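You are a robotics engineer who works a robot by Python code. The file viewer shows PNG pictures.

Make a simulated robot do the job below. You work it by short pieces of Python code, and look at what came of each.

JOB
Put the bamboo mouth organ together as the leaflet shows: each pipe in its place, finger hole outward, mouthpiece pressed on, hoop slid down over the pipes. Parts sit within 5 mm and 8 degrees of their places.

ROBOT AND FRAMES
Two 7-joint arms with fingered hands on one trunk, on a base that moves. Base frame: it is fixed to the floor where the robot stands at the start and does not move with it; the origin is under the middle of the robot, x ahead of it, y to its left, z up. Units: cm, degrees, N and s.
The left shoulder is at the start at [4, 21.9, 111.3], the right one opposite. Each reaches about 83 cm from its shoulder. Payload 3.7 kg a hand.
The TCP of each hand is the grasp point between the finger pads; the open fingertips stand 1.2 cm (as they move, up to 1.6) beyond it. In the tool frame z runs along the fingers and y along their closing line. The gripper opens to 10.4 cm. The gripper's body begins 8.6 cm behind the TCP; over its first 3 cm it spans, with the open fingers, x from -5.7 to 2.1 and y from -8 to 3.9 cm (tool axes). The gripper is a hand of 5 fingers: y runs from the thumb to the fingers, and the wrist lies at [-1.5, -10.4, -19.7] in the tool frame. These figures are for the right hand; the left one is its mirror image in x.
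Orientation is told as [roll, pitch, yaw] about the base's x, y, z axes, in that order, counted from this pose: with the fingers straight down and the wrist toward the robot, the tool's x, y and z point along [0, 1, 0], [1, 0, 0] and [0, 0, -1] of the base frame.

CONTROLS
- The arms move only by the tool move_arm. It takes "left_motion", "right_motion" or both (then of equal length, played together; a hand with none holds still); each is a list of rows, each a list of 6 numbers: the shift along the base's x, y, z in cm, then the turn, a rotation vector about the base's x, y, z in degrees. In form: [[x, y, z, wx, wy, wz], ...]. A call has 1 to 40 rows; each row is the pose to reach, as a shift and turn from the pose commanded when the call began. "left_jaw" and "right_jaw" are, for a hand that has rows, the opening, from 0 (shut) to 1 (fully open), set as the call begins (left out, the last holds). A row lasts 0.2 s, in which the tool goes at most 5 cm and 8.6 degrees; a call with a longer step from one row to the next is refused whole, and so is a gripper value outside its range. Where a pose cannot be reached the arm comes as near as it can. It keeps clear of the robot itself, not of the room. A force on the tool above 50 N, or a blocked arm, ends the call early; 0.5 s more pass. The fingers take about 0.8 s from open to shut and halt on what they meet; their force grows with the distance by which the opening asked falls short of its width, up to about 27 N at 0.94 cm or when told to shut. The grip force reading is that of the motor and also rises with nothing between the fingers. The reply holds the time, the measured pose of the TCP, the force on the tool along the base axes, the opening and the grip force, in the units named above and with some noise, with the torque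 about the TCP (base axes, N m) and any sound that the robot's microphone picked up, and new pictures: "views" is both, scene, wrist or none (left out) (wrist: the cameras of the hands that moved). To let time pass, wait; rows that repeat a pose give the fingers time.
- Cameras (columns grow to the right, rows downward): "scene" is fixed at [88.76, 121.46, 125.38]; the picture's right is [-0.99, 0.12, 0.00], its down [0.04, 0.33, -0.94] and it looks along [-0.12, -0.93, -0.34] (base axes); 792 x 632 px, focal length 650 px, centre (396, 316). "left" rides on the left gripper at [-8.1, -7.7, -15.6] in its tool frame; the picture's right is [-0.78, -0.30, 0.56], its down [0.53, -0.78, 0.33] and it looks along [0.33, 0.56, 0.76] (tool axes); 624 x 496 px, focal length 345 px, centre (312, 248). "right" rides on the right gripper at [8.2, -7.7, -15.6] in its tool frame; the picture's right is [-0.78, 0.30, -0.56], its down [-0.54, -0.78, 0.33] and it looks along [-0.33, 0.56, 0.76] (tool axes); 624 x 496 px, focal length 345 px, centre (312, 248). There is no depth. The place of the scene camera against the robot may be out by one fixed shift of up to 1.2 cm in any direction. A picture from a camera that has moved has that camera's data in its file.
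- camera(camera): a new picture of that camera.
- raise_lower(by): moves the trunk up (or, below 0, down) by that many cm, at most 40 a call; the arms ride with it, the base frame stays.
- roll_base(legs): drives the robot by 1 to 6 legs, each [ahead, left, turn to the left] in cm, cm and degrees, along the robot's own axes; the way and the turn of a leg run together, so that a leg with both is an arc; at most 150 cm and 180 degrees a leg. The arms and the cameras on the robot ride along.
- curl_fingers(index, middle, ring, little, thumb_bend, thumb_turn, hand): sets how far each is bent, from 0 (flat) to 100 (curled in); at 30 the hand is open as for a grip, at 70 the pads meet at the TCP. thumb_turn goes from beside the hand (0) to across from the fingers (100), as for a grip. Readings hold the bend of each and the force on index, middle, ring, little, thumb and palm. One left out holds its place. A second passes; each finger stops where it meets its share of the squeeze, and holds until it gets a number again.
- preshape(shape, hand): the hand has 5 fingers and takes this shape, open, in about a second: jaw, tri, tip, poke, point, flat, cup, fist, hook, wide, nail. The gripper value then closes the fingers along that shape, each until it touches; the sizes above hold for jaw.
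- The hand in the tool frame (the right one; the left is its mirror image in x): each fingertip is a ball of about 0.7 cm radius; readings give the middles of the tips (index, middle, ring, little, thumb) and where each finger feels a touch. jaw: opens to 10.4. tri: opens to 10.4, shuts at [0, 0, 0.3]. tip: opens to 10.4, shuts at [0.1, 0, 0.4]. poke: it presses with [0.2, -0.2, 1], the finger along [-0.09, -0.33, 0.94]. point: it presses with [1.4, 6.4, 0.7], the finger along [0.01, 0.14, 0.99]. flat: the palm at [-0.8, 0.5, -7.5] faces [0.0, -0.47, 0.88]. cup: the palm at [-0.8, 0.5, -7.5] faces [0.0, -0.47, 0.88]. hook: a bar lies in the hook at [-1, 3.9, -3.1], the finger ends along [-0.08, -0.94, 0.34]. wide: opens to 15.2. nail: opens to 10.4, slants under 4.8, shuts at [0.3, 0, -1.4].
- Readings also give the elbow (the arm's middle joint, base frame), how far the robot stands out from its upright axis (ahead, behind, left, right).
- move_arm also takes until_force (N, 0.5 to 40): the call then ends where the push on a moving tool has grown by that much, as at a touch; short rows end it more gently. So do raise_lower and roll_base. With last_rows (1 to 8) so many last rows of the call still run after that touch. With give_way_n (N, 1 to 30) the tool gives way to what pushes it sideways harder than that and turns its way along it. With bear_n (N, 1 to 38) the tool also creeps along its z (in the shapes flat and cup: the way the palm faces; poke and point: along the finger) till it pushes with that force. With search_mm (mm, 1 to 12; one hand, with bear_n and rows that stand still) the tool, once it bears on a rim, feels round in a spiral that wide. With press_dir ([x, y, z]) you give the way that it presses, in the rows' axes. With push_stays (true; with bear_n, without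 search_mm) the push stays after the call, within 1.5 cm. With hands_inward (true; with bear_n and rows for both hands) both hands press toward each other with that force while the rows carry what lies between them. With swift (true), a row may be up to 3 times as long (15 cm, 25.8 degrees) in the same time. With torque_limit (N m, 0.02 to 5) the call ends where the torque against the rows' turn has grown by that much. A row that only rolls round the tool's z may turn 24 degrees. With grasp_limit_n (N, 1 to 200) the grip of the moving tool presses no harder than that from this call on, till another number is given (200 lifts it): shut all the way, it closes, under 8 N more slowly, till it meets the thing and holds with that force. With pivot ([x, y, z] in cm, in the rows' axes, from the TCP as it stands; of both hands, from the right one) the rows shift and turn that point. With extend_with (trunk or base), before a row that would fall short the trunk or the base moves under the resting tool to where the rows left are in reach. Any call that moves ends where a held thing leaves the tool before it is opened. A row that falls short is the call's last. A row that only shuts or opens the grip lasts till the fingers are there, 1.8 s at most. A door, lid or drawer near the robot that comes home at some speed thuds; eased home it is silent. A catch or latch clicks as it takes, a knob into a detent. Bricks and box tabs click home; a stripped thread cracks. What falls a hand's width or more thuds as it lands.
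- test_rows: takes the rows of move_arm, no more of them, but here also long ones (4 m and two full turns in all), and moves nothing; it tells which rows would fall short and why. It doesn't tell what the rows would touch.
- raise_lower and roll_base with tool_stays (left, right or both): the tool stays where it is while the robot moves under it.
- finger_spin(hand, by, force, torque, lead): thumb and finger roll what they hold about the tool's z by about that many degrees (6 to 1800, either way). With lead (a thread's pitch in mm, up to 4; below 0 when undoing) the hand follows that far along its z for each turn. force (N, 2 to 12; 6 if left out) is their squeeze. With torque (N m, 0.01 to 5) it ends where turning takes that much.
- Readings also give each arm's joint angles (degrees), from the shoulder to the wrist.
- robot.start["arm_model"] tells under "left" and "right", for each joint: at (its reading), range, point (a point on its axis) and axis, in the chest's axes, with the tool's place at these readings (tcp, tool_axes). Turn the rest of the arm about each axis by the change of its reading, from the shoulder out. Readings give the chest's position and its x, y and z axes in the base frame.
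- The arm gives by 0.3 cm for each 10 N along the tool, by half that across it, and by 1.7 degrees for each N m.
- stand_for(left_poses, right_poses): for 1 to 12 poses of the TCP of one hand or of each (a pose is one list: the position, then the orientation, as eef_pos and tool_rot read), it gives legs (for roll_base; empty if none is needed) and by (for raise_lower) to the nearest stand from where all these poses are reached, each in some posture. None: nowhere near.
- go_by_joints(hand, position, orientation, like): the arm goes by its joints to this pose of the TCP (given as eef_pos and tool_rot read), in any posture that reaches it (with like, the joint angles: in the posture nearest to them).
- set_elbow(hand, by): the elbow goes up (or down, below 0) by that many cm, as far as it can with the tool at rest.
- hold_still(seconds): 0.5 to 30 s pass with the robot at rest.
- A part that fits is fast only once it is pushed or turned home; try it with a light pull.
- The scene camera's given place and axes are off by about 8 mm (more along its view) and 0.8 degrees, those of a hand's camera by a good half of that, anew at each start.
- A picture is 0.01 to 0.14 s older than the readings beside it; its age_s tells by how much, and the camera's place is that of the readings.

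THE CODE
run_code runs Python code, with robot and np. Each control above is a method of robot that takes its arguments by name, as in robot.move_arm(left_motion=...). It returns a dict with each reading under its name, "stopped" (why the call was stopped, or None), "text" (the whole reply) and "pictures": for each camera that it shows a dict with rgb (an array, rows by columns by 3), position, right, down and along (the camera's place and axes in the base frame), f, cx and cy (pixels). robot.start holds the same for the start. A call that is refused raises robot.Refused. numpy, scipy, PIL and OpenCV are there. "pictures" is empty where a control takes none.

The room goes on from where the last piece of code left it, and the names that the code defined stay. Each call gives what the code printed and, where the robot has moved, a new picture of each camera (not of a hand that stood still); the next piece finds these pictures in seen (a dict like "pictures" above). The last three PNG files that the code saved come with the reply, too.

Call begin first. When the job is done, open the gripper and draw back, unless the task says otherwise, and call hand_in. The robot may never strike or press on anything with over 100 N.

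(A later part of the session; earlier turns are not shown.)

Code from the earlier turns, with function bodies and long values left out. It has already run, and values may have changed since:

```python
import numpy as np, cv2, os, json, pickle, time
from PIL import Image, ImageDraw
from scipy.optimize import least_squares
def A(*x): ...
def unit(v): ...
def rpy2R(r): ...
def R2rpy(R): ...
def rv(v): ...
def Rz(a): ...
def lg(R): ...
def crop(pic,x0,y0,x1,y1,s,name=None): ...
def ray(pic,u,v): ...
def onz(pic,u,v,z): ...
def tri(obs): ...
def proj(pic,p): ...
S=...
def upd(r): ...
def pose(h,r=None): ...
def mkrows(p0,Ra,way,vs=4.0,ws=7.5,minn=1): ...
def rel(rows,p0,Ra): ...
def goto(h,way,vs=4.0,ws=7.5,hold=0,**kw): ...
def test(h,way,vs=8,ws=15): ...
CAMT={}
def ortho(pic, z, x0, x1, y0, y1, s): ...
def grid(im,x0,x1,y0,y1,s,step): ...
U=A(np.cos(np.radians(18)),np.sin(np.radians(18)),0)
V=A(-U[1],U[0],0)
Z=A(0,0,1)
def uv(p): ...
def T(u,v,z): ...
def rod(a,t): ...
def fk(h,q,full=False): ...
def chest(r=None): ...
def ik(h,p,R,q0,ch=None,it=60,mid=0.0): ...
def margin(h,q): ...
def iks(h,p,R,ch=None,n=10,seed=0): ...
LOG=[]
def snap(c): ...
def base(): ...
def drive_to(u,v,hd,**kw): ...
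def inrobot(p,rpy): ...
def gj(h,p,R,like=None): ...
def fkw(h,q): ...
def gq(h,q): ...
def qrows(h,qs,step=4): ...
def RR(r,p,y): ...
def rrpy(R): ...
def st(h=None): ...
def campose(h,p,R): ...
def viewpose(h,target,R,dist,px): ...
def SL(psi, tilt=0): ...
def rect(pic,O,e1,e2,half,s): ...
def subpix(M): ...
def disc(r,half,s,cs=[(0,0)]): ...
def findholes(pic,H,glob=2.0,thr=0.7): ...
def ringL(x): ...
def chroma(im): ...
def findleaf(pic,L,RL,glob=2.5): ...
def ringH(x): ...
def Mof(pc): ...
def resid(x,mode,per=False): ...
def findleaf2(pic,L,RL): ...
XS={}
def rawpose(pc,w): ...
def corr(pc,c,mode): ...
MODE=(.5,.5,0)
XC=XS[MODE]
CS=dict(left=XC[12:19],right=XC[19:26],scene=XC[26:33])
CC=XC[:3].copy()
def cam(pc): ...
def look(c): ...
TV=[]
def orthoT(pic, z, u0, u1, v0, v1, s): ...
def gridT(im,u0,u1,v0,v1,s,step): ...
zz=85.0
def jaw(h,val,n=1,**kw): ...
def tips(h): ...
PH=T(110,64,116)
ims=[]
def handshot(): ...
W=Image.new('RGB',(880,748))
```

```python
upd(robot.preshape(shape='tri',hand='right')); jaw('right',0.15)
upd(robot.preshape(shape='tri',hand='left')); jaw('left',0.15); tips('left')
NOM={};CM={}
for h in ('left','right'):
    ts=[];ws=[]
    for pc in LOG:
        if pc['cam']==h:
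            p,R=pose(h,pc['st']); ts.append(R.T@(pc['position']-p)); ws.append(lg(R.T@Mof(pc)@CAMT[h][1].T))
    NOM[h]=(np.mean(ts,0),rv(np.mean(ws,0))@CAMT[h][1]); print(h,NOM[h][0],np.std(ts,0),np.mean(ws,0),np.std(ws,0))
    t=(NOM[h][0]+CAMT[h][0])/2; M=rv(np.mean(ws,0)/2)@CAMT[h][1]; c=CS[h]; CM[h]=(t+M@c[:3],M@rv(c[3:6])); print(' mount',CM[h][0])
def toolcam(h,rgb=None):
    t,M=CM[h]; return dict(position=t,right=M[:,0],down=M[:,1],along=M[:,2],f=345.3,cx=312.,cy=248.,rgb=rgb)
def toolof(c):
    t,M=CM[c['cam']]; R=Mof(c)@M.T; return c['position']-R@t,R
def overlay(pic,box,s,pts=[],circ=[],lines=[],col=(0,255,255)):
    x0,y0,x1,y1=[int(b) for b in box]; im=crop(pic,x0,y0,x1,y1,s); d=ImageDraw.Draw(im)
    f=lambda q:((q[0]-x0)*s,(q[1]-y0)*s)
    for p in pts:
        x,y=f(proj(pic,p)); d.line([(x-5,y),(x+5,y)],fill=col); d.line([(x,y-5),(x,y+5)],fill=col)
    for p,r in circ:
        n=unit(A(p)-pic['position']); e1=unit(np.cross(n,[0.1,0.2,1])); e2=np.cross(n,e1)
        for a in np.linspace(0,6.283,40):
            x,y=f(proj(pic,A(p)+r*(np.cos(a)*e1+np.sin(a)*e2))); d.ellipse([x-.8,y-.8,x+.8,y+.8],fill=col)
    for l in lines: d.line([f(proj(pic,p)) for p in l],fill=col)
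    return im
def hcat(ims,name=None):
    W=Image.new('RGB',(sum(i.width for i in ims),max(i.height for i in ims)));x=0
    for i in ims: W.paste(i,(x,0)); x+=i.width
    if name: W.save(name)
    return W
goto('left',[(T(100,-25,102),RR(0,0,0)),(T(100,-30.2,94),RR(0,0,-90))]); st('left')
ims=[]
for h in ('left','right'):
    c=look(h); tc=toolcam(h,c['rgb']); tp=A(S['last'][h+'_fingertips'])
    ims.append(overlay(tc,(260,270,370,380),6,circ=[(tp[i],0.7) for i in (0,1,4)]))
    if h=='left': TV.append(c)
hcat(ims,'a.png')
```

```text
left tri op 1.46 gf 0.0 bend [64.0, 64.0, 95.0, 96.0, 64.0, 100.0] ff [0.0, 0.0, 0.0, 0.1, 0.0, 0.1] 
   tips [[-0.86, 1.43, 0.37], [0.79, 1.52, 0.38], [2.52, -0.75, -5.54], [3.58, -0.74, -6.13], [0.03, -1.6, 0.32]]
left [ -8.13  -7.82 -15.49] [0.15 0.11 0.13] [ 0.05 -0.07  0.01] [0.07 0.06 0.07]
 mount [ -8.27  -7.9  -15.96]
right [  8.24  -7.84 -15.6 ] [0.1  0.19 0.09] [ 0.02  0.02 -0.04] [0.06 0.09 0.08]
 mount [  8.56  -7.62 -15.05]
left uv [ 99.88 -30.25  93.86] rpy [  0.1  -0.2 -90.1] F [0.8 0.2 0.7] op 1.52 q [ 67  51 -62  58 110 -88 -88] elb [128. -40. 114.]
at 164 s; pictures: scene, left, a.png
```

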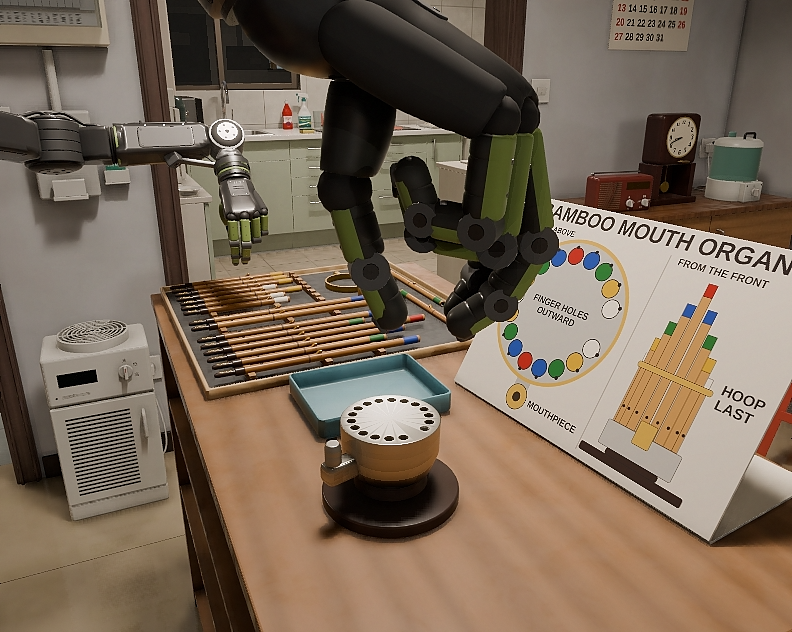

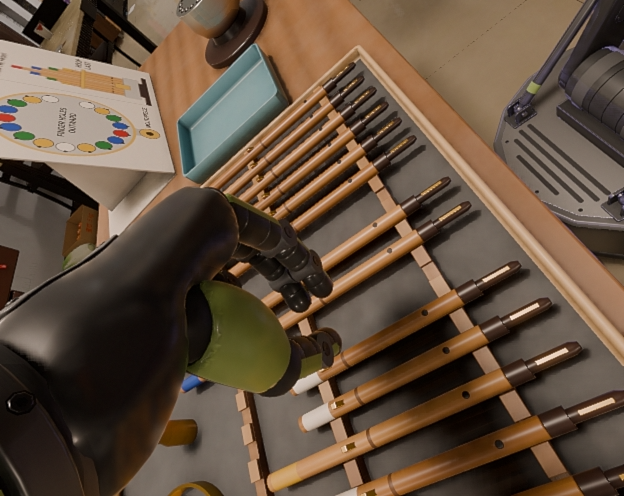

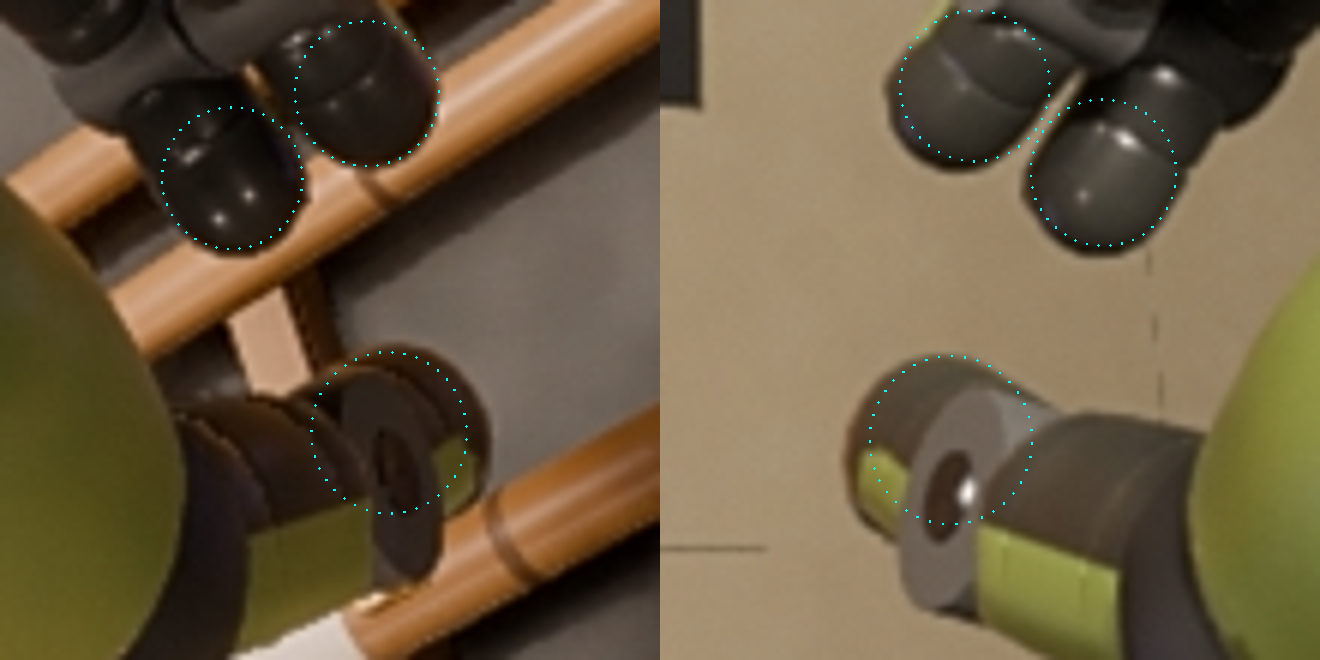

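```python
def darkspot(pic,q,r=5):
    x,y=int(round(q[0]-.5)),int(round(q[1]-.5)); im=pic['rgb'][y-r:y+r+1,x-r:x+r+1].astype(float)
    f=(im[...,0]-im[...,2])/(im[...,0]+20); w=np.clip(np.percentile(f,70)*0.65-f,0,None); g=np.arange(-r,r+1); w*=np.hypot(*np.meshgrid(g,g))<=r
    return A(x+.5+(w.sum(0)@g)/w.sum(),y+.5+(w.sum(1)@g)/w.sum())
for a_,b_ in [((592,368),(428,318)),((543,371),(445,351)),((500,372),(466,394)),((460,374),(499,445))]:
    p,e=tri([(TV[1],*darkspot(TV[1],a_)),(TV[4],*darkspot(TV[4],b_))]); print('hole',uv(p),e)
for a_,b_ in [((456,380),(351,167))]:
    p,e=tri([(TV[0],*a_),(TV[4],*b_)]); print('hole',uv(p),e)
print('tray corner',[ (uv(p),e) for p,e in [tri([(TV[4],358,47),(look('scene'),207,391)])]])
hcat([crop(TV[1],440,330,624,496,4),crop(TV[4],410,240,594,406,4)],'a.png')
```

```text
code31:5: RuntimeWarning: invalid value encountered in scalar divide
  return A(x+.5+(w.sum(0)@g)/w.sum(),y+.5+(w.sum(1)@g)/w.sum())
hole [nan nan nan] [nan, nan]
hole [103.95 -33.05  84.75] [0.07, 0.07]
hole [103.68 -35.91  84.82] [0.06, 0.06]
hole [104.01 -38.88  84.81] [0.06, 0.06]
hole [104.13 -15.44  85.91] [0.47, 0.47]
tray corner [(array([111.96,   1.9 ,  83.55]), [0.02, 0.02])]
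at 164 s; pictures: a.png
```

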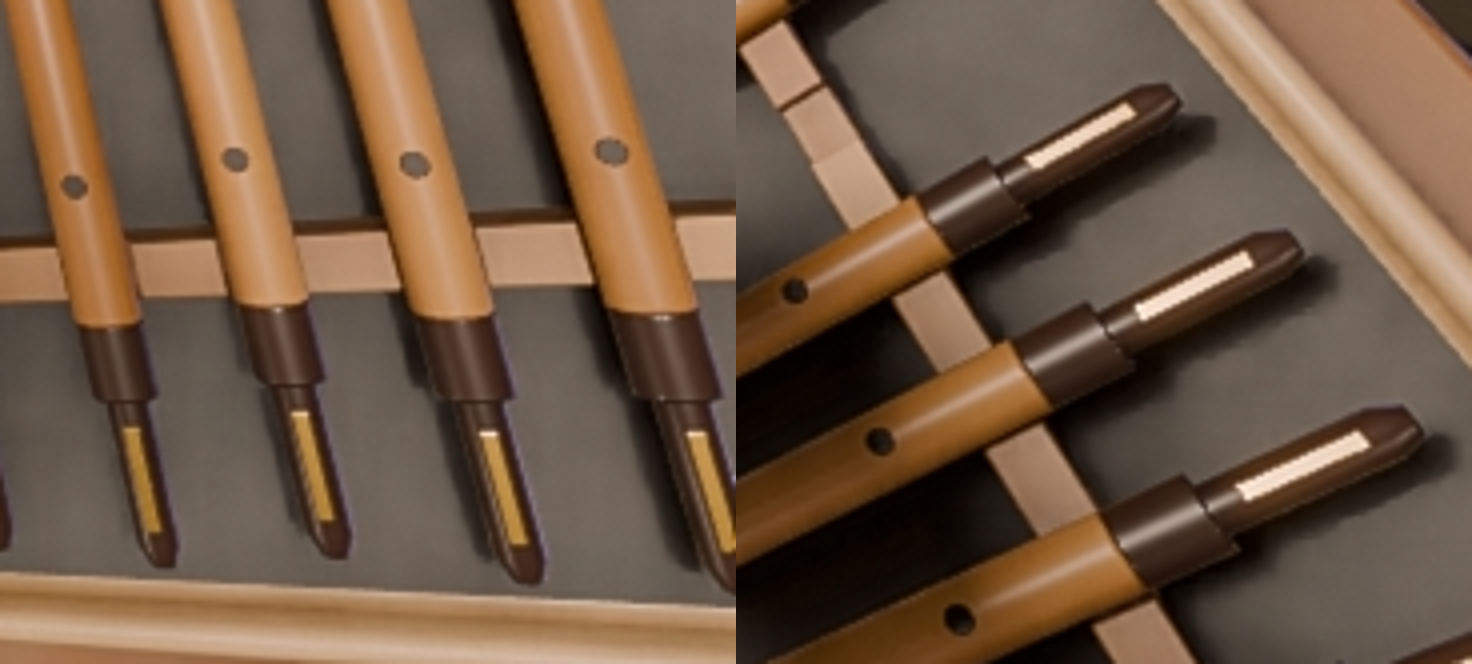

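```python
def samp(pic,Pts):
    q=proj(pic,Pts).astype(np.float32); sh=q.shape[:-1]; q=q.reshape(sh[0],-1,2)
    out=cv2.remap(pic['rgb'].astype(np.float32),q[...,0]-0.5,q[...,1]-0.5,cv2.INTER_CUBIC,borderMode=cv2.BORDER_CONSTANT,borderValue=(np.nan,)*3)
    return out.reshape(*sh,3)
def sidevec(pic,P,d): return unit(np.cross(d,P-pic['position']))
def strip(pic,P0,d,s0,s1,w=1.5,sc=30):
    ss=np.arange(s1,s0,-1/sc); tt=np.arange(-w,w,1/sc); n=-sidevec(pic,P0+d*(s0+s1)/2,d)
    return np.nan_to_num(samp(pic,P0+ss[:,None,None]*d+tt[None,:,None]*n)).clip(0,255).astype(np.uint8)
HMASK={}
def hidden(pic,P):
    m=HMASK.get(pic['cam']); q=proj(pic,P); H_,W_=pic['rgb'].shape[:2]
    if (P-pic['position'])@pic['along']<3 or not(4<q[0]<W_-4 and 4<q[1]<H_-4): return True
    return m is not None and bool(m[int(q[1]),int(q[0])])
def edgeobs(pic,P0,d,segs,rng=0.4):
    out=[]
    for s0,s1,r in segs:
        sm=(s0+s1)/2; Pm=P0+d*sm
        if hidden(pic,P0+d*s0) or hidden(pic,P0+d*s1): continue
        n=sidevec(pic,Pm,d); dist=np.linalg.norm(Pm-pic['position']); pxs=dist/pic['f']
        tt=np.arange(-r-rng-0.3,r+rng+0.3,0.01); ss=np.linspace(s0,s1,12)
        pr=samp(pic,P0+ss[:,None,None]*d+tt[None,:,None]*n)
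        if np.isnan(pr).any(): continue
        pr=np.sqrt(pr.clip(0,255)+5).mean(0); pr=np.c_[pr.mean(1),2*(pr[:,0]-pr[:,2]),2*(pr[:,1]-(pr[:,0]+pr[:,2])/2)]
        g=np.linalg.norm(cv2.GaussianBlur(np.gradient(pr,axis=0),(1,0),sigmaX=0.01,sigmaY=max(0.5*pxs/0.01,1)),axis=1)*pxs/0.01
        cs_=np.arange(-rng,rng,0.005); gl=np.interp(cs_-r,tt,g); gr=np.interp(cs_+r,tt,g); scv=np.sqrt(gl*gr)+0.15*(gl+gr)
        k=int(np.argmax(scv)); c=cs_[k]
        if k in (0,len(cs_)-1): continue
        def pk(t0):
            m=np.abs(tt-t0)<0.08+0.5*pxs; return tt[m][np.argmax(g[m])]
        out.append(dict(s=sm,n=n,P=Pm+n*c,q=float(scv[k]),c=c,w=pk(c+r)-pk(c-r),sig=max(0.25*pxs,0.008),cam=pic['cam']))
    return out
def fitaxis(obs,P0,d,prior=None,sp=1.0,sd=0.1):
    e1=unit(np.cross(d,[0.3,0.9,0.1])); e2=np.cross(d,e1)
    def mk(x): return P0+x[0]*e1+x[1]*e2, unit(d+x[2]*e1+x[3]*e2)
    def f(x):
        P,dd=mk(x); r=[((P+dd*o['s']-o['P'])@o['n'])/max(o['sig'],0.02) for o in obs]
        return np.r_[r,x[:2]/sp,x[2:]/sd,prior(P,dd) if prior else []]
    so=least_squares(f,np.zeros(4),loss='cauchy',f_scale=1.5); P,dd=mk(so.x)
    return P,dd,np.array([(P+dd*o['s']-o['P'])@o['n'] for o in obs])
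for h in ('left','right'):
    m=np.zeros((496,624),np.uint8); poly=np.array([(0,305),(100,230),(195,180),(240,185),(300,225),(340,290),(348,350),(325,378),(280,405),(185,385),(120,496),(0,496)])
    if h=='right': poly[:,0]=624-poly[:,0]
    cv2.fillPoly(m,[poly.astype(np.int32)],1); HMASK[h]=m
names='Y Y Y W Y W W - B R - B G R B G B'.split(); LEN=dict(W=20.4,Y=24.4,G=29.0,B=34.2,R=39.8)
RACK={}
for i,nm in enumerate(names):
    if nm=='-': continue
    P0=T(110.5,-47.4+2.87*i,84.15); d=unit(-U-0.011*V)
    for rng in (0.8,0.25):
        obs=sum([edgeobs(pc,P0,d,[(s,s+1.5,0.65) for s in np.arange(6.5,LEN[nm]-2,1.6)],rng) for pc in (TV if i>6 else [TV[1],TV[2],TV[4]]) if np.linalg.norm(P0+10*d-pc['position'])<40],[])
        obs=[o for o in obs if o['q']>0.8]
        P0,d,res=fitaxis(obs,P0,d,prior=lambda P,dd:[dd[2]/0.002,(P[2]-84.15)/0.1])
    RACK[i]=(P0,d); print(i,nm,uv(P0+10*d),np.round(uv(d)*57.3,1),len(obs),'w',np.round(np.median([o['w'] for o in obs]),3),'res',np.round(np.median(np.abs(res)),3))
hcat([Image.fromarray(strip(TV[1],*RACK[i],-1,25,1.2,36)) for i in (1,2,3,4,5,6)]+[Image.fromarray(strip(TV[4],*RACK[i],-1,25,1.2,36)) for i in (4,5,6)],'a.png')
```

```text
0 Y [100.5  -47.61  84.07] [-57.3  -0.7  -0. ] 17 w 1.32 res 0.027
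1 Y [100.51 -45.06  82.73] [-57.3  -0.7  -0. ] 18 w 1.38 res 0.004
2 Y [100.5  -42.15  82.96] [-57.3  -0.7  -0. ] 19 w 1.3 res 0.005
3 W [100.5  -39.02  82.93] [-57.3  -0.6  -0. ] 19 w 1.3 res 0.008
4 Y [100.5  -35.93  83.07] [-57.3  -0.6   0. ] 30 w 1.36 res 0.008
5 W [100.5  -32.99  83.34] [-57.3  -0.7  -0. ] 24 w 1.36 res 0.01
6 W [100.5  -30.    83.23] [-57.3  -0.5  -0. ] 21 w 1.32 res 0.015
8 B [100.5  -24.42  84.27] [-57.3  -0.7   0.4] 22 w 1.285 res 0.013
9 R [100.5  -21.54  84.14] [-57.3  -0.8  -0.1] 37 w 1.35 res 0.01
11 B [100.5  -15.71  84.27] [-57.3  -0.7  -0.1] 38 w 1.285 res 0.011
12 G [100.5  -12.82  84.27] [-57.3  -0.8  -0. ] 31 w 1.27 res 0.012
13 R [100.5   -9.92  84.32] [-57.3  -0.7  -0.1] 45 w 1.27 res 0.02
14 B [100.5   -6.98  84.06] [-57.3  -0.7  -0. ] 32 w 1.32 res 0.004
15 G [100.5   -4.18  84.15] [-57.3  -0.7   0. ] 22 w 1.3 res 0.001
16 B [100.5   -1.2   84.19] [-57.3  -0.7   0. ] 17 w 1.3 res 0.006
at 164 s; pictures: a.png
```

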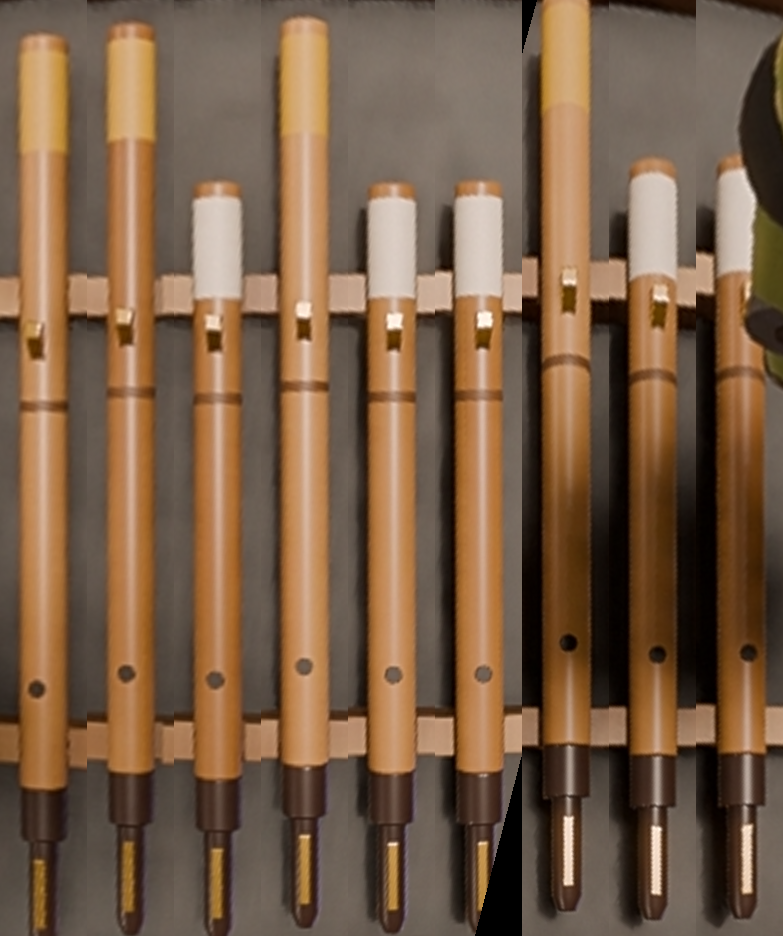

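```python
DR=unit(-U-0.0122*V)
for i in list(RACK): RACK[i]=(T(110.5,-47.6+2.9*i+0.12,84.2),DR)
def mv(h,dp=(0,0,0),dw=(0,0,0),vs=2.0,ws=5,hold=0,**kw):
    dp=A(dp);dw=A(dw); n=max(1,int(np.ceil(max(np.linalg.norm(dp)/vs,np.linalg.norm(dw)/ws))))
    rows=[[float(x) for x in np.r_[dp,dw]*(i/n)] for i in range(1,n+1)]; rows+=[rows[-1]]*hold
    if 'jaw' in kw: kw[h+'_jaw']=float(kw.pop('jaw'))
    r=upd(robot.move_arm(**{h+'_motion':rows},**kw))
    if r['stopped']: print('STOPPED',r['stopped'])
    return r
def extra(r): return [l for l in r['text'].split('\n') if not l.startswith(('left_','right_','t:','trunk t','robot x','stands','chest'))]
def pickR(d,tilt,sign=1):
    # sign=+1: tool x along +d (toward pipe top), fingers on the right when d is forward
    x=sign*d; z=-Z; y=np.cross(z,x); return rv(x*tilt)@np.c_[x,y,z]
GP=A(0,-0.03,0.25)   # place of the pipe axis in the tool frame
goto('right',(T(108,52,122),RR(0,0,20)))
P0,d=RACK[6]; Rp=pickR(d,20); Pg=P0+10.3*d
jaw('left',0.3); jaw('left',0.16)
goto('left',(Pg-Rp@GP-Rp[:,2]*3,Rp),vs=2); st('left'); tips('left')
c=look('left'); pt,Rt=toolof(c)
obs=edgeobs(c,P0,d,[(s,s+1.0,0.65) for s in np.arange(4.6,12,1.0)],0.5); print([(round(o['s'],1),round(o['c'],2),round(o['w'],2),round(o['q'],1)) for o in obs])
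print(Rt.T@(Pg-pt))
overlay(c,(260,220,624,496),3,lines=[[P0+sg*0.65*sidevec(c,P0,d),P0+20*d+sg*0.65*sidevec(c,P0,d)] for sg in (1,-1)]).save('a.png')
```

```text
left uv [100.3  -28.99  87.18] rpy [  0.1  20.1 -89.4] F [-0.5  0.  -1.2] op 1.56 q [ 68  49 -74  69  93 -78 -74] elb [127. -39. 113.]
left tri op 1.56 gf 0.1 bend [64.0, 63.0, 95.0, 96.0, 64.0, 100.0] ff [0.0, 0.1, 0.1, 0.0, 0.0, 0.1] 
   tips [[-0.91, 1.56, 0.35], [0.97, 1.57, 0.41], [2.55, -0.67, -5.44], [3.74, -0.74, -6.2], [-0.01, -1.63, 0.3]]
[(np.float64(5.1), np.float64(0.01), np.float64(1.36), 4.1), (np.float64(6.1), np.float64(0.01), np.float64(1.25), 4.9), (np.float64(7.1), np.float64(-0.01), np.float64(1.24), 4.0), (np.float64(8.1), np.float64(-0.02), np.float64(1.24), 3.8), (np.float64(9.1), np.float64(-0.01), np.float64(1.34), 3.9)]
[ 0.16 -0.27  3.21]
at 169 s; pictures: scene, right, left, a.png
```

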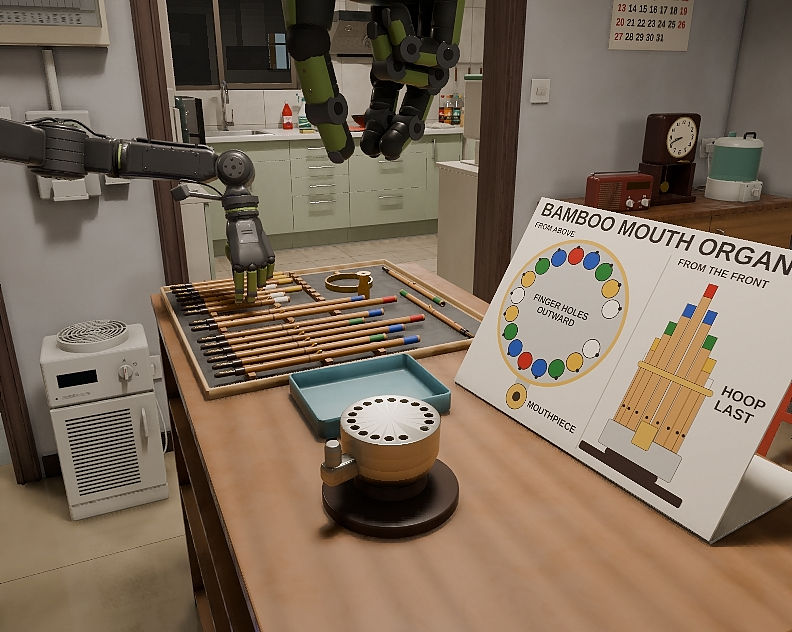

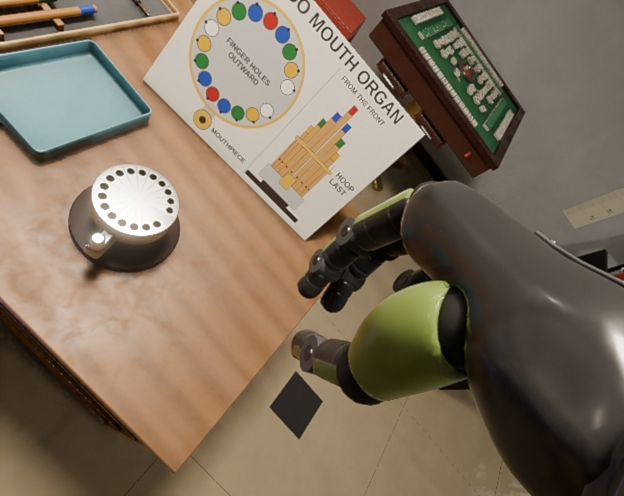

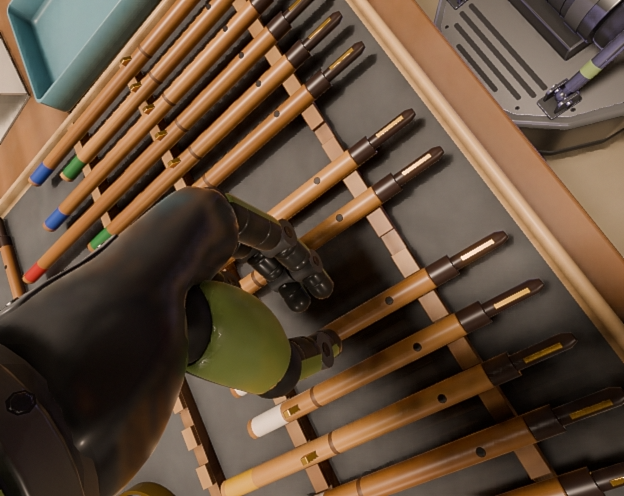

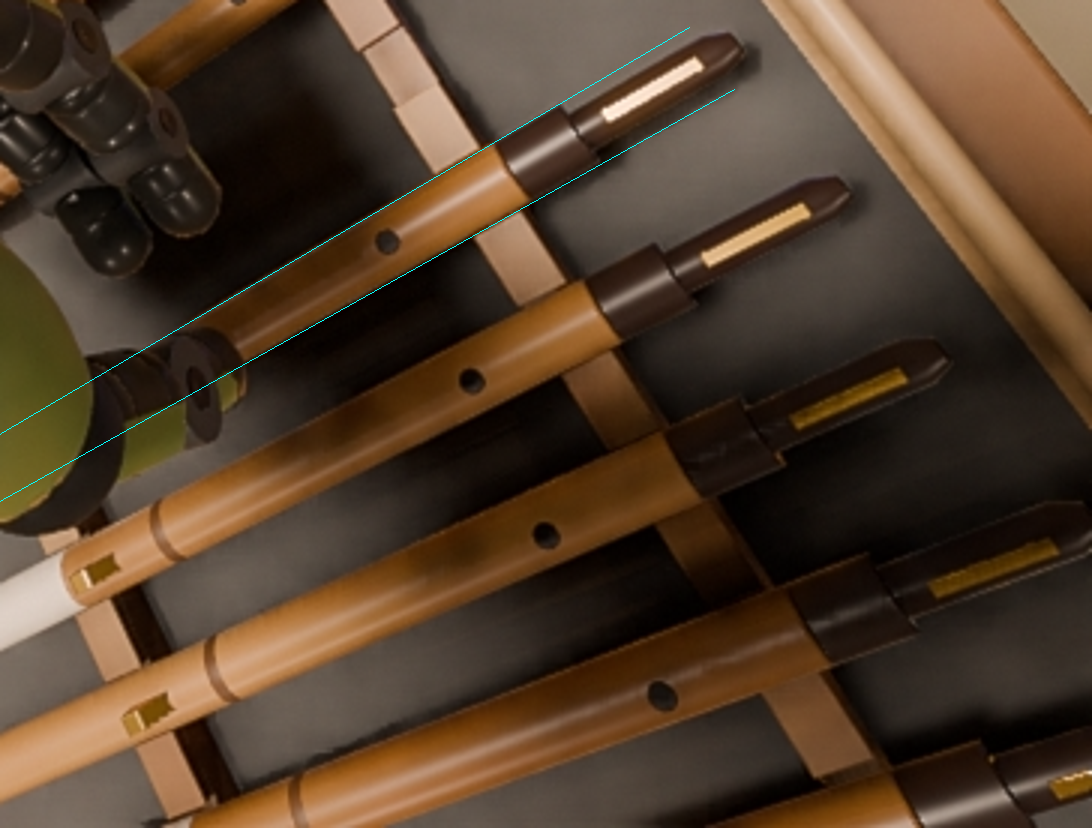

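```python
e=Rt.T@(Pg-pt)-GP
mv('left',Rt@A(e[0],e[1],0.8),vs=1)
r=mv('left',Rt@A(0,0,e[2]-0.8),vs=0.4,until_force=4); print(extra(r)); st('left'); tips('left')
c1=look('left')
if not r['stopped']:
    r=jaw('left',0,n=2,grasp_limit_n=10); st('left'); tips('left')
c2=look('left')
hcat([crop(c1,250,230,530,440,2.4),crop(c2,250,230,530,440,2.4)],'a.png')
```

```text
["left joints allow a turn about the tool's z of: [70.0, -170.0]"]
left uv [100.18 -30.17  84.5 ] rpy [  0.   20.1 -89.4] F [-0.5  0.5  0.7] op 1.56 q [ 65  48 -74  65  93 -76 -78] elb [127. -39. 112.]
left tri op 1.56 gf 0.0 bend [64.0, 63.0, 95.0, 96.0, 64.0, 100.0] ff [0.1, 0.0, 0.0, 0.1, 0.1, 0.0] 
   tips [[-0.91, 1.56, 0.35], [0.97, 1.57, 0.41], [2.55, -0.67, -5.44], [3.74, -0.74, -6.2], [-0.01, -1.63, 0.3]]
left uv [100.17 -30.16  84.5 ] rpy [  0.   20.1 -89.4] F [ 0.8 -0.2  0.1] op 0.68 q [ 65  48 -74  65  93 -76 -78] elb [127. -39. 112.]
left tri op 0.68 gf 10.5 bend [66.0, 67.0, 97.0, 99.0, 67.0, 100.0] ff [4.1, 5.4, 0.1, 0.0, 9.5, 0.0] 
   tips [[-0.92, 1.21, 0.35], [0.82, 1.13, 0.43], [2.46, -0.65, -5.94], [3.52, -0.68, -6.53], [0.03, -1.1, 0.31]]
at 173 s; pictures: scene, left, a.png
```

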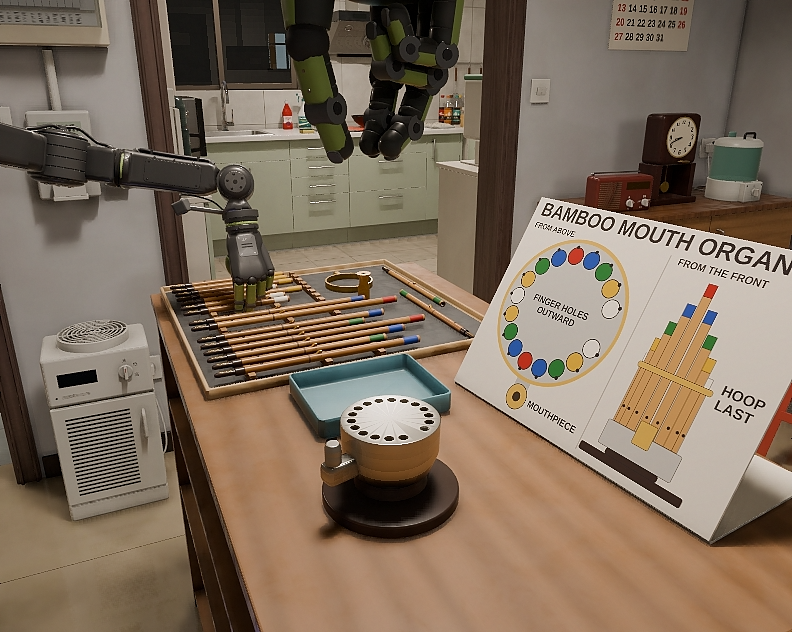

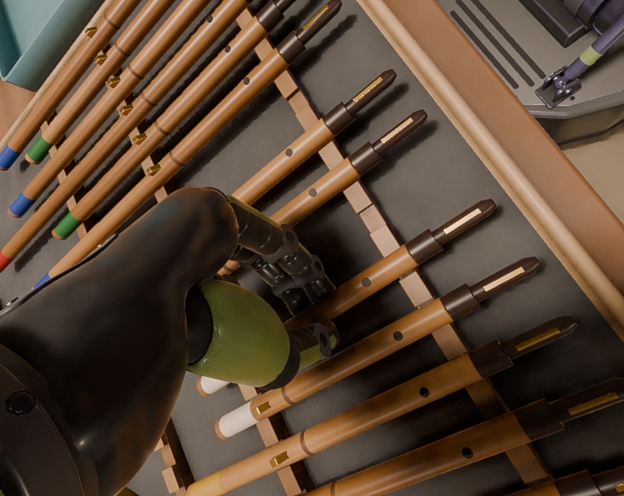

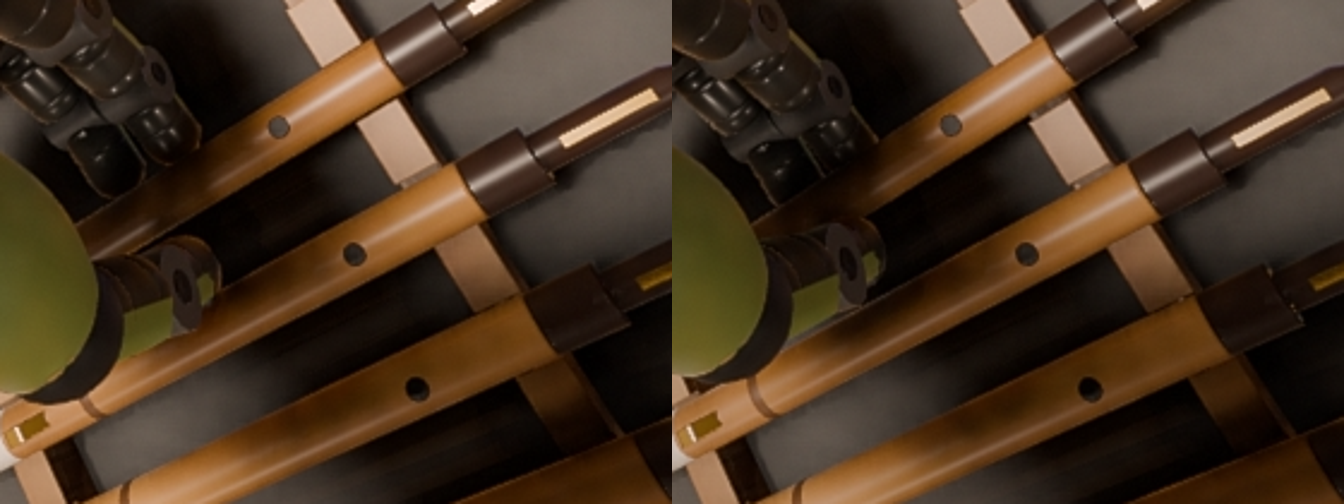

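```python
mv('left',A(0,0,1.5)+0.3*V,vs=0.5); tips('left')
mv('left',A(0,0,3),vs=1); tips('left'); st('left')
c=look('left'); s=look('scene'); pt,Rt=toolof(c)
P0=pt+Rt@(GP-A(10.3,0,0)); d=Rt[:,0]
obs=edgeobs(c,P0,d,[(s_,s_+1.0,0.65) for s_ in np.arange(4.6,9,1.0)]+[(0.8,2.4,0.37)],0.6); print([np.round([o['s'],o['c'],o['w'],o['q']],2) for o in obs])
q=proj(s,pt)
hcat([overlay(c,(260,180,560,420),2.5,lines=[[P0+sg*0.65*sidevec(c,P0,d),P0+20*d+sg*0.65*sidevec(c,P0,d)] for sg in (1,-1)]),overlay(s,(q[0]-60,q[1]-50,q[0]+60,q[1]+50),6,lines=[[P0,P0+20*d]])],'a.png')
```

```text
left tri op 0.71 gf 10.5 bend [67.0, 67.0, 100.0, 100.0, 67.0, 100.0] ff [4.2, 5.7, 0.0, 0.0, 10.0, 0.0] 
   tips [[-0.92, 1.21, 0.35], [0.82, 1.13, 0.43], [2.47, -0.5, -6.64], [3.7, -0.46, -6.94], [0.02, -1.16, 0.25]]
left tri op 0.71 gf 10.3 bend [67.0, 67.0, 100.0, 100.0, 67.0, 100.0] ff [4.2, 5.7, 0.0, 0.1, 9.8, 0.1] 
   tips [[-0.92, 1.21, 0.35], [0.82, 1.13, 0.43], [2.47, -0.43, -6.64], [3.7, -0.46, -6.94], [0.02, -1.16, 0.25]]
left uv [100.18 -29.69  88.94] rpy [  0.1  20.1 -89.4] F [-0.2 -0.4  0.1] op 0.71 q [ 69  50 -72  70  93 -81 -74] elb [128. -40. 114.]
[array([ 5.1 , -0.11,  1.34,  3.98]), array([ 6.1 , -0.08,  1.33,  4.73]), array([ 7.1 , -0.05,  1.24,  4.04]), array([ 1.6 , -0.2 ,  0.75,  4.18])]
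at 175 s; pictures: scene, left, a.png
```

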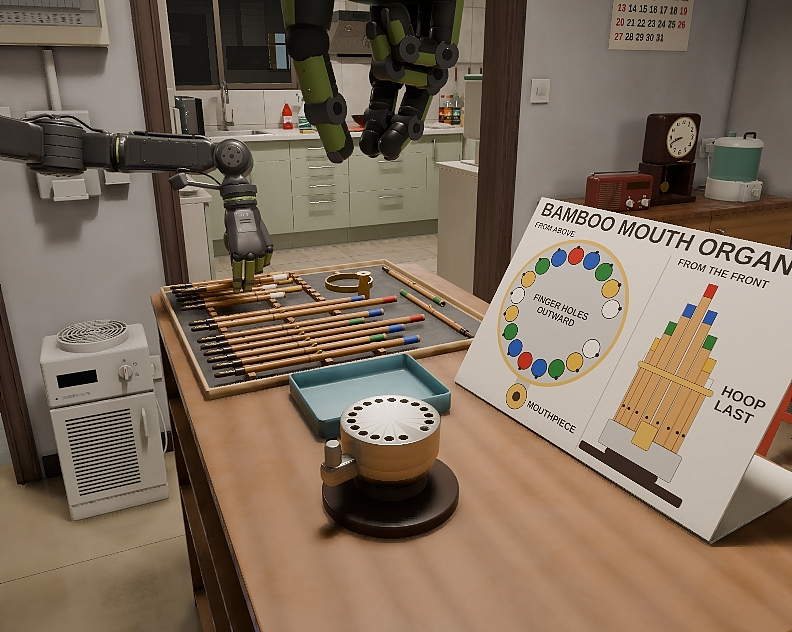

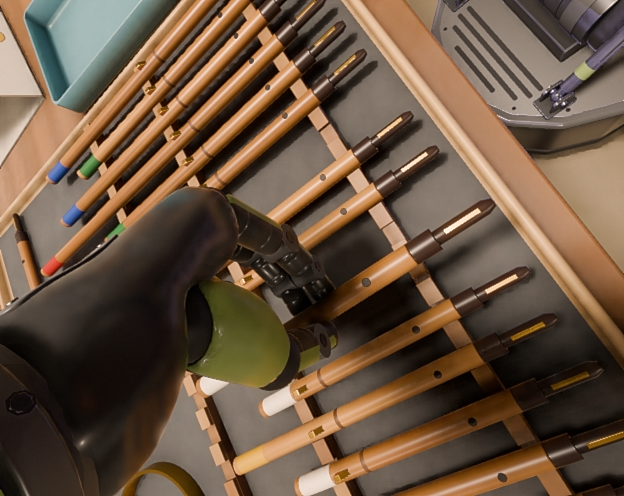

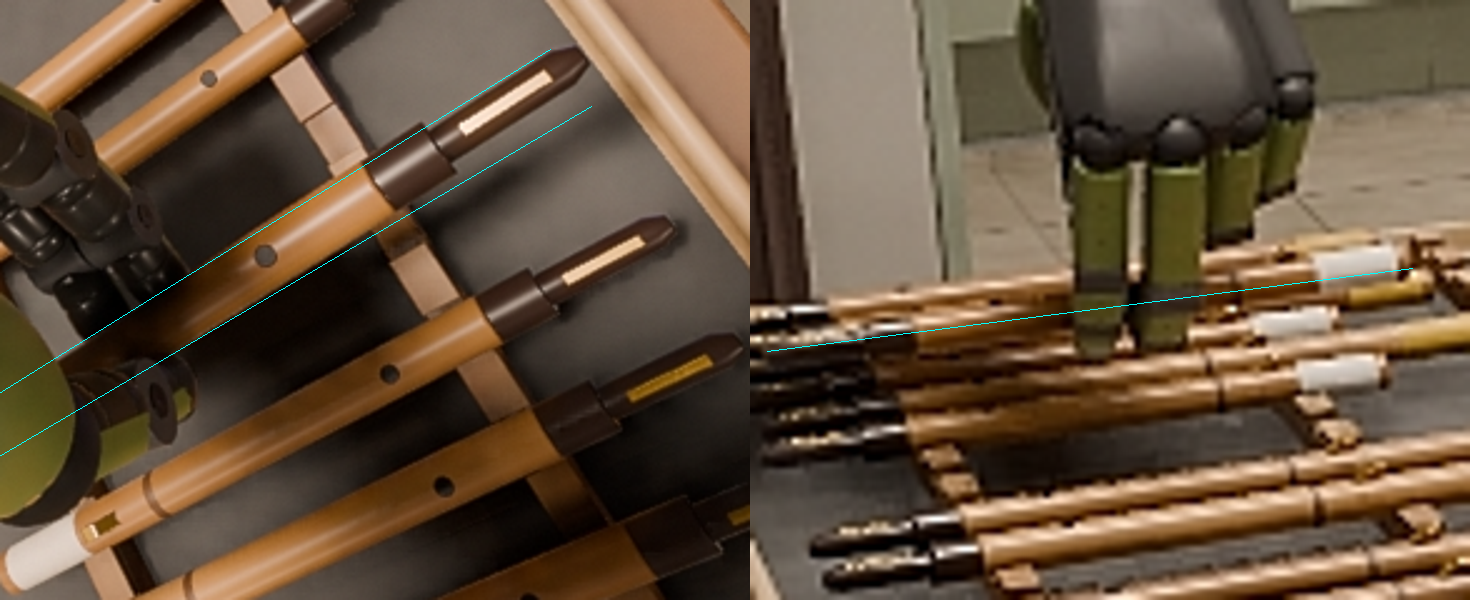

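```python
def SD(psi): return Rz(198+psi)@np.array([[0,0,1],[0,-1,0],[1,0,0.]])
def sweep(h,pf,angles,q0,ch=None):
    # follow angles from a start posture, report margins
    out=[];q=A(q0)
    for a in angles:
        p,R=pf(a); q2,e,an=ik(h,p,R,q,ch,mid=0.4,it=40)
        ok=e<0.15 and an<0.7
        if not ok: break
        q=q2; out.append((a,round(margin(h,q))))
    return out
c0,Rc0=chest(); ch=(c0+A(0,0,2),Rc0)
for nm,(u,v) in dict(H=(103,15),H2=(108,22),near=(101.8,33),far=(93.6,33)).items():
    for z in (111,120,131):
        for pit in (0,-20):
            pf=lambda a:(T(u,v,z),RR(0,pit,a))
            q0,e,an=ik('right',*pf(40),[100,50,-80,90,90,-70,0],ch,mid=0.4)
            up=sweep('right',pf,range(40,200,10),q0,ch); dn=sweep('right',pf,range(40,-120,-10),q0,ch)
            print(nm,z,pit,dn[-1] if dn else None,up[-1] if up else None)
for (u,v) in [(103,15),(108,22),(103,8)]:
    pf=lambda a:(T(u,v,105),SD(a)); q0,e,an=ik('left',*pf(-30),[70,20,-70,90,90,-40,-80],ch,mid=0.4); print(np.round(q0),e)
    print(u,v,sweep('left',pf,range(-30,-200,-10),q0,ch)[-2:],sweep('left',pf,range(-30,150,10),q0,ch)[-2:])
```

```text
H 111 0 (-110, 6) (190, 2)
H 111 -20 (-100, 2) (140, 2)
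H 120 0 (-110, 2) (150, 2)
H 120 -20 (-90, 2) (130, 2)
H 131 0 (-90, 2) (120, 2)
H 131 -20 (-80, 2) (120, 2)
H2 111 0 (-110, 5) (190, 2)
H2 111 -20 (20, 4) (150, 3)
H2 120 0 (-110, 5) (190, 2)
H2 120 -20 (-100, 3) (140, 2)
H2 131 0 (-100, 2) (130, 3)
H2 131 -20 (-90, 2) (120, 2)
near 111 0 (-110, 6) (180, 2)
near 111 -20 (-110, 2) (120, 2)
near 120 0 (-110, 3) (130, 2)
near 120 -20 (-100, 2) (110, 2)
near 131 0 (-100, 2) (100, 3)
near 131 -20 (-90, 3) (100, 2)
far 111 0 (-110, 3) (110, 2)
far 111 -20 (-100, 3) (90, 12)
far 120 0 (-110, 2) (90, 8)
far 120 -20 (-100, 3) (90, 5)
far 131 0 (-90, 2) (70, 8)
far 131 -20 (-90, 2) (80, 4)
[ 46.  30. -69. 109.  37.  -8. -74.] 7.471738618278774e-07
103 15 [(-80, 39), (-90, 21)] [(40, 10), (50, 3)]
[ 38.  17. -67. 111.  15. -19. -63.] 9.691616545973581e-07
108 22 [(-90, 29), (-100, 17)] [(20, 12), (30, 5)]
[ 53.  44. -77. 113.  50.   3. -79.] 8.455532035767101e-06
103 8 [(-80, 33), (-90, 17)] [(60, 7), (70, 2)]
at 175 s; pictures: none, as the robot has not moved
```

```python
HO=T(106,17,0)
p,R=pose('left')
way=[(A(p[0],p[1],98),R),(T(101,-12,105),SD(-40)),(HO+Z*105,SD(-56))]
print(test('left',way)[:300])
upd(robot.raise_lower(by=2)); base()
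goto('left',way,vs=3,ws=6); st('left'); tips('left')
jaw('right',0.3)
tg=(HO+Z*121,RR(0,0,45)); print(test('right',tg)[:200]); goto('right',tg); st('right')
```

```text
every row is in reach
left fingertips at the last pose, as now bent (base frame): [[96.0, 49.9, 104.1], [96.0, 49.9, 105.8], [100.6, 44.4, 107.5], [100.8, 44.1, 108.7], [94.6, 48.0, 105.0]]
base uv [151.96   5.61] head-18 -179.6 chest [151.42   5.32 122.79] -179.63 out [58.0, 29.3, 51.9, 58.5] trunk [-46.9, 0.3]
left uv [105.96  16.84 105.05] rpy [  89.8   -0.1 -146. ] F [ 0.8 -0.9 -0.3] op 0.8 q [  34   16  -41   96  108  -52 -154] elb [130. -24.  98.]
left tri op 0.8 gf 10.0 bend [68.0, 67.0, 100.0, 100.0, 67.0, 100.0] ff [4.9, 5.0, 0.0, 0.0, 9.8, 0.0] 
   tips [[-0.93, 1.0, 0.25], [0.91, 1.08, 0.43], [2.47, -0.43, -6.64], [3.7, -0.46, -6.94], [0.02, -1.16, 0.25]]
every row is in reach
right fingertips at the last pose, as now bent (base frame): [[95.4, 46.4, 120.6], [93.9, 47.2, 120.6], [93.8, 50.6, 126.6], [92.7, 51.3, 127.2], [96.8, 51.0, 120.7]]
right uv [106.03  16.71 120.97] rpy [ 0.2  0.2 44.8] F [-0.8  0.7  0. ] op 3.09 q [121  48 -95 108 104 -65  18] elb [128.  49. 135.]
at 186 s; pictures: scene, right, left
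```

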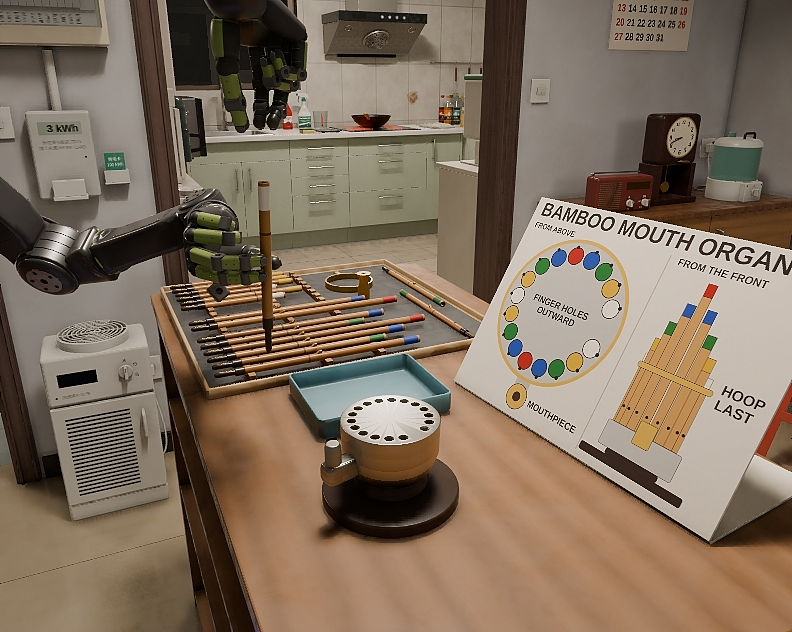

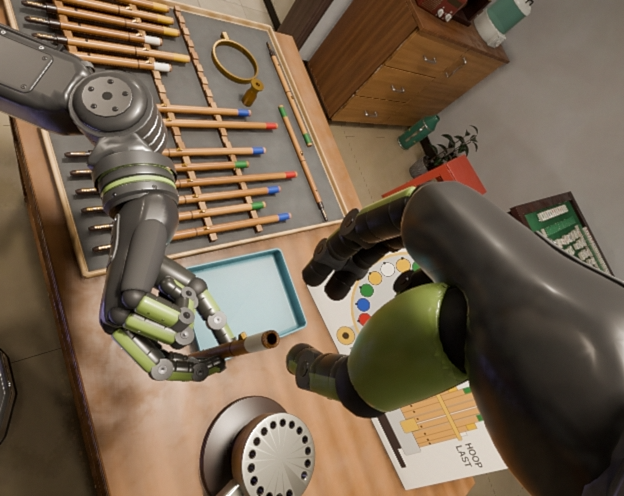

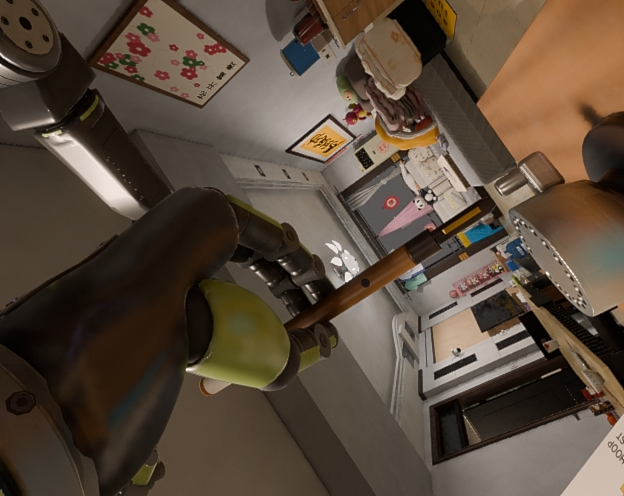

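```python
def segsfor(L,skip=()):
    S_=[(0.8,1.7,0.37),(1.7,2.7,0.37),(3.2,4.1,0.6)]+[(s,s+1.2,0.65) for s in np.arange(4.6,L-1.3,1.25)]
    return [g for g in S_ if not any(g[1]>a and g[0]<b for a,b in skip)]
def fitpipe(cs,P0,d,L,skip={},rngs=(0.6,0.2),prior=None,verbose=True,qmin=0.7):
    for rng in rngs:
        obs=sum([edgeobs(c,P0,d,segsfor(L,skip.get(c['cam'],())),rng) for c in cs],[])
        obs=[o for o in obs if o['q']>qmin]
        P0,d,res=fitaxis(obs,P0,d,prior=prior)
    if verbose:
        print('fit',' '.join('%s %d/%d'%(k,sum(abs(r)<0.05 for o,r in zip(obs,res) if o['cam']==k),sum(o['cam']==k for o in obs)) for k in ('left','right','scene')),'tip',uv(P0),'tilt',np.round(uv(d)[:2]*57.3,1))
    return P0,d
def strips(cs,P0,d,s0,s1,w=1.6,sc=30):
    ims=[]
    for c in cs:
        im=Image.fromarray((255*(strip(c,P0,d,s0,s1,w,sc)/255.)**0.7).astype(np.uint8)); dr=ImageDraw.Draw(im)
        for s in range(int(np.ceil(s0)),int(s1)+1):
            y=(s1-s)*sc; dr.line([(0,y),(4,y)],fill=(255,255,0))
            if s%2==0: dr.text((5,y-5),str(s),fill=(255,255,0))
            for t in (-0.65,0.65): dr.line([((w+t)*sc,y-1),((w+t)*sc,y+1)],fill=(0,255,255))
        ims.append(im)
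    return ims
cl,cr,cs_=look('left'),look('right'),look('scene'); pt,Rt=toolof(cl)
P0=pt+Rt@(GP-A(10.3,0,0)); d=Rt[:,0]
P0,d=fitpipe([cl,cr,cs_],P0,d,20.4,skip=dict(scene=[(7.5,12.5)],right=[(0,13)]))
print(Rt.T@(P0+10.3*d-pt),Rt.T@d)
hcat(strips([cl,cr,cs_],P0,d,-1,22,1.8,40)+strips([TV[1]],*RACK[6],-1,22,1.8,40)+strips([TV[4]],*RACK[5],-1,22,1.8,40),'a.png')
```

```text
fit left 6/6 right 4/5 scene 10/10 tip [106.33  16.88  94.73] tilt [-2.   1.2]
[-0.01 -0.09  0.18] [ 1.   -0.02  0.03]
at 186 s; pictures: a.png
```

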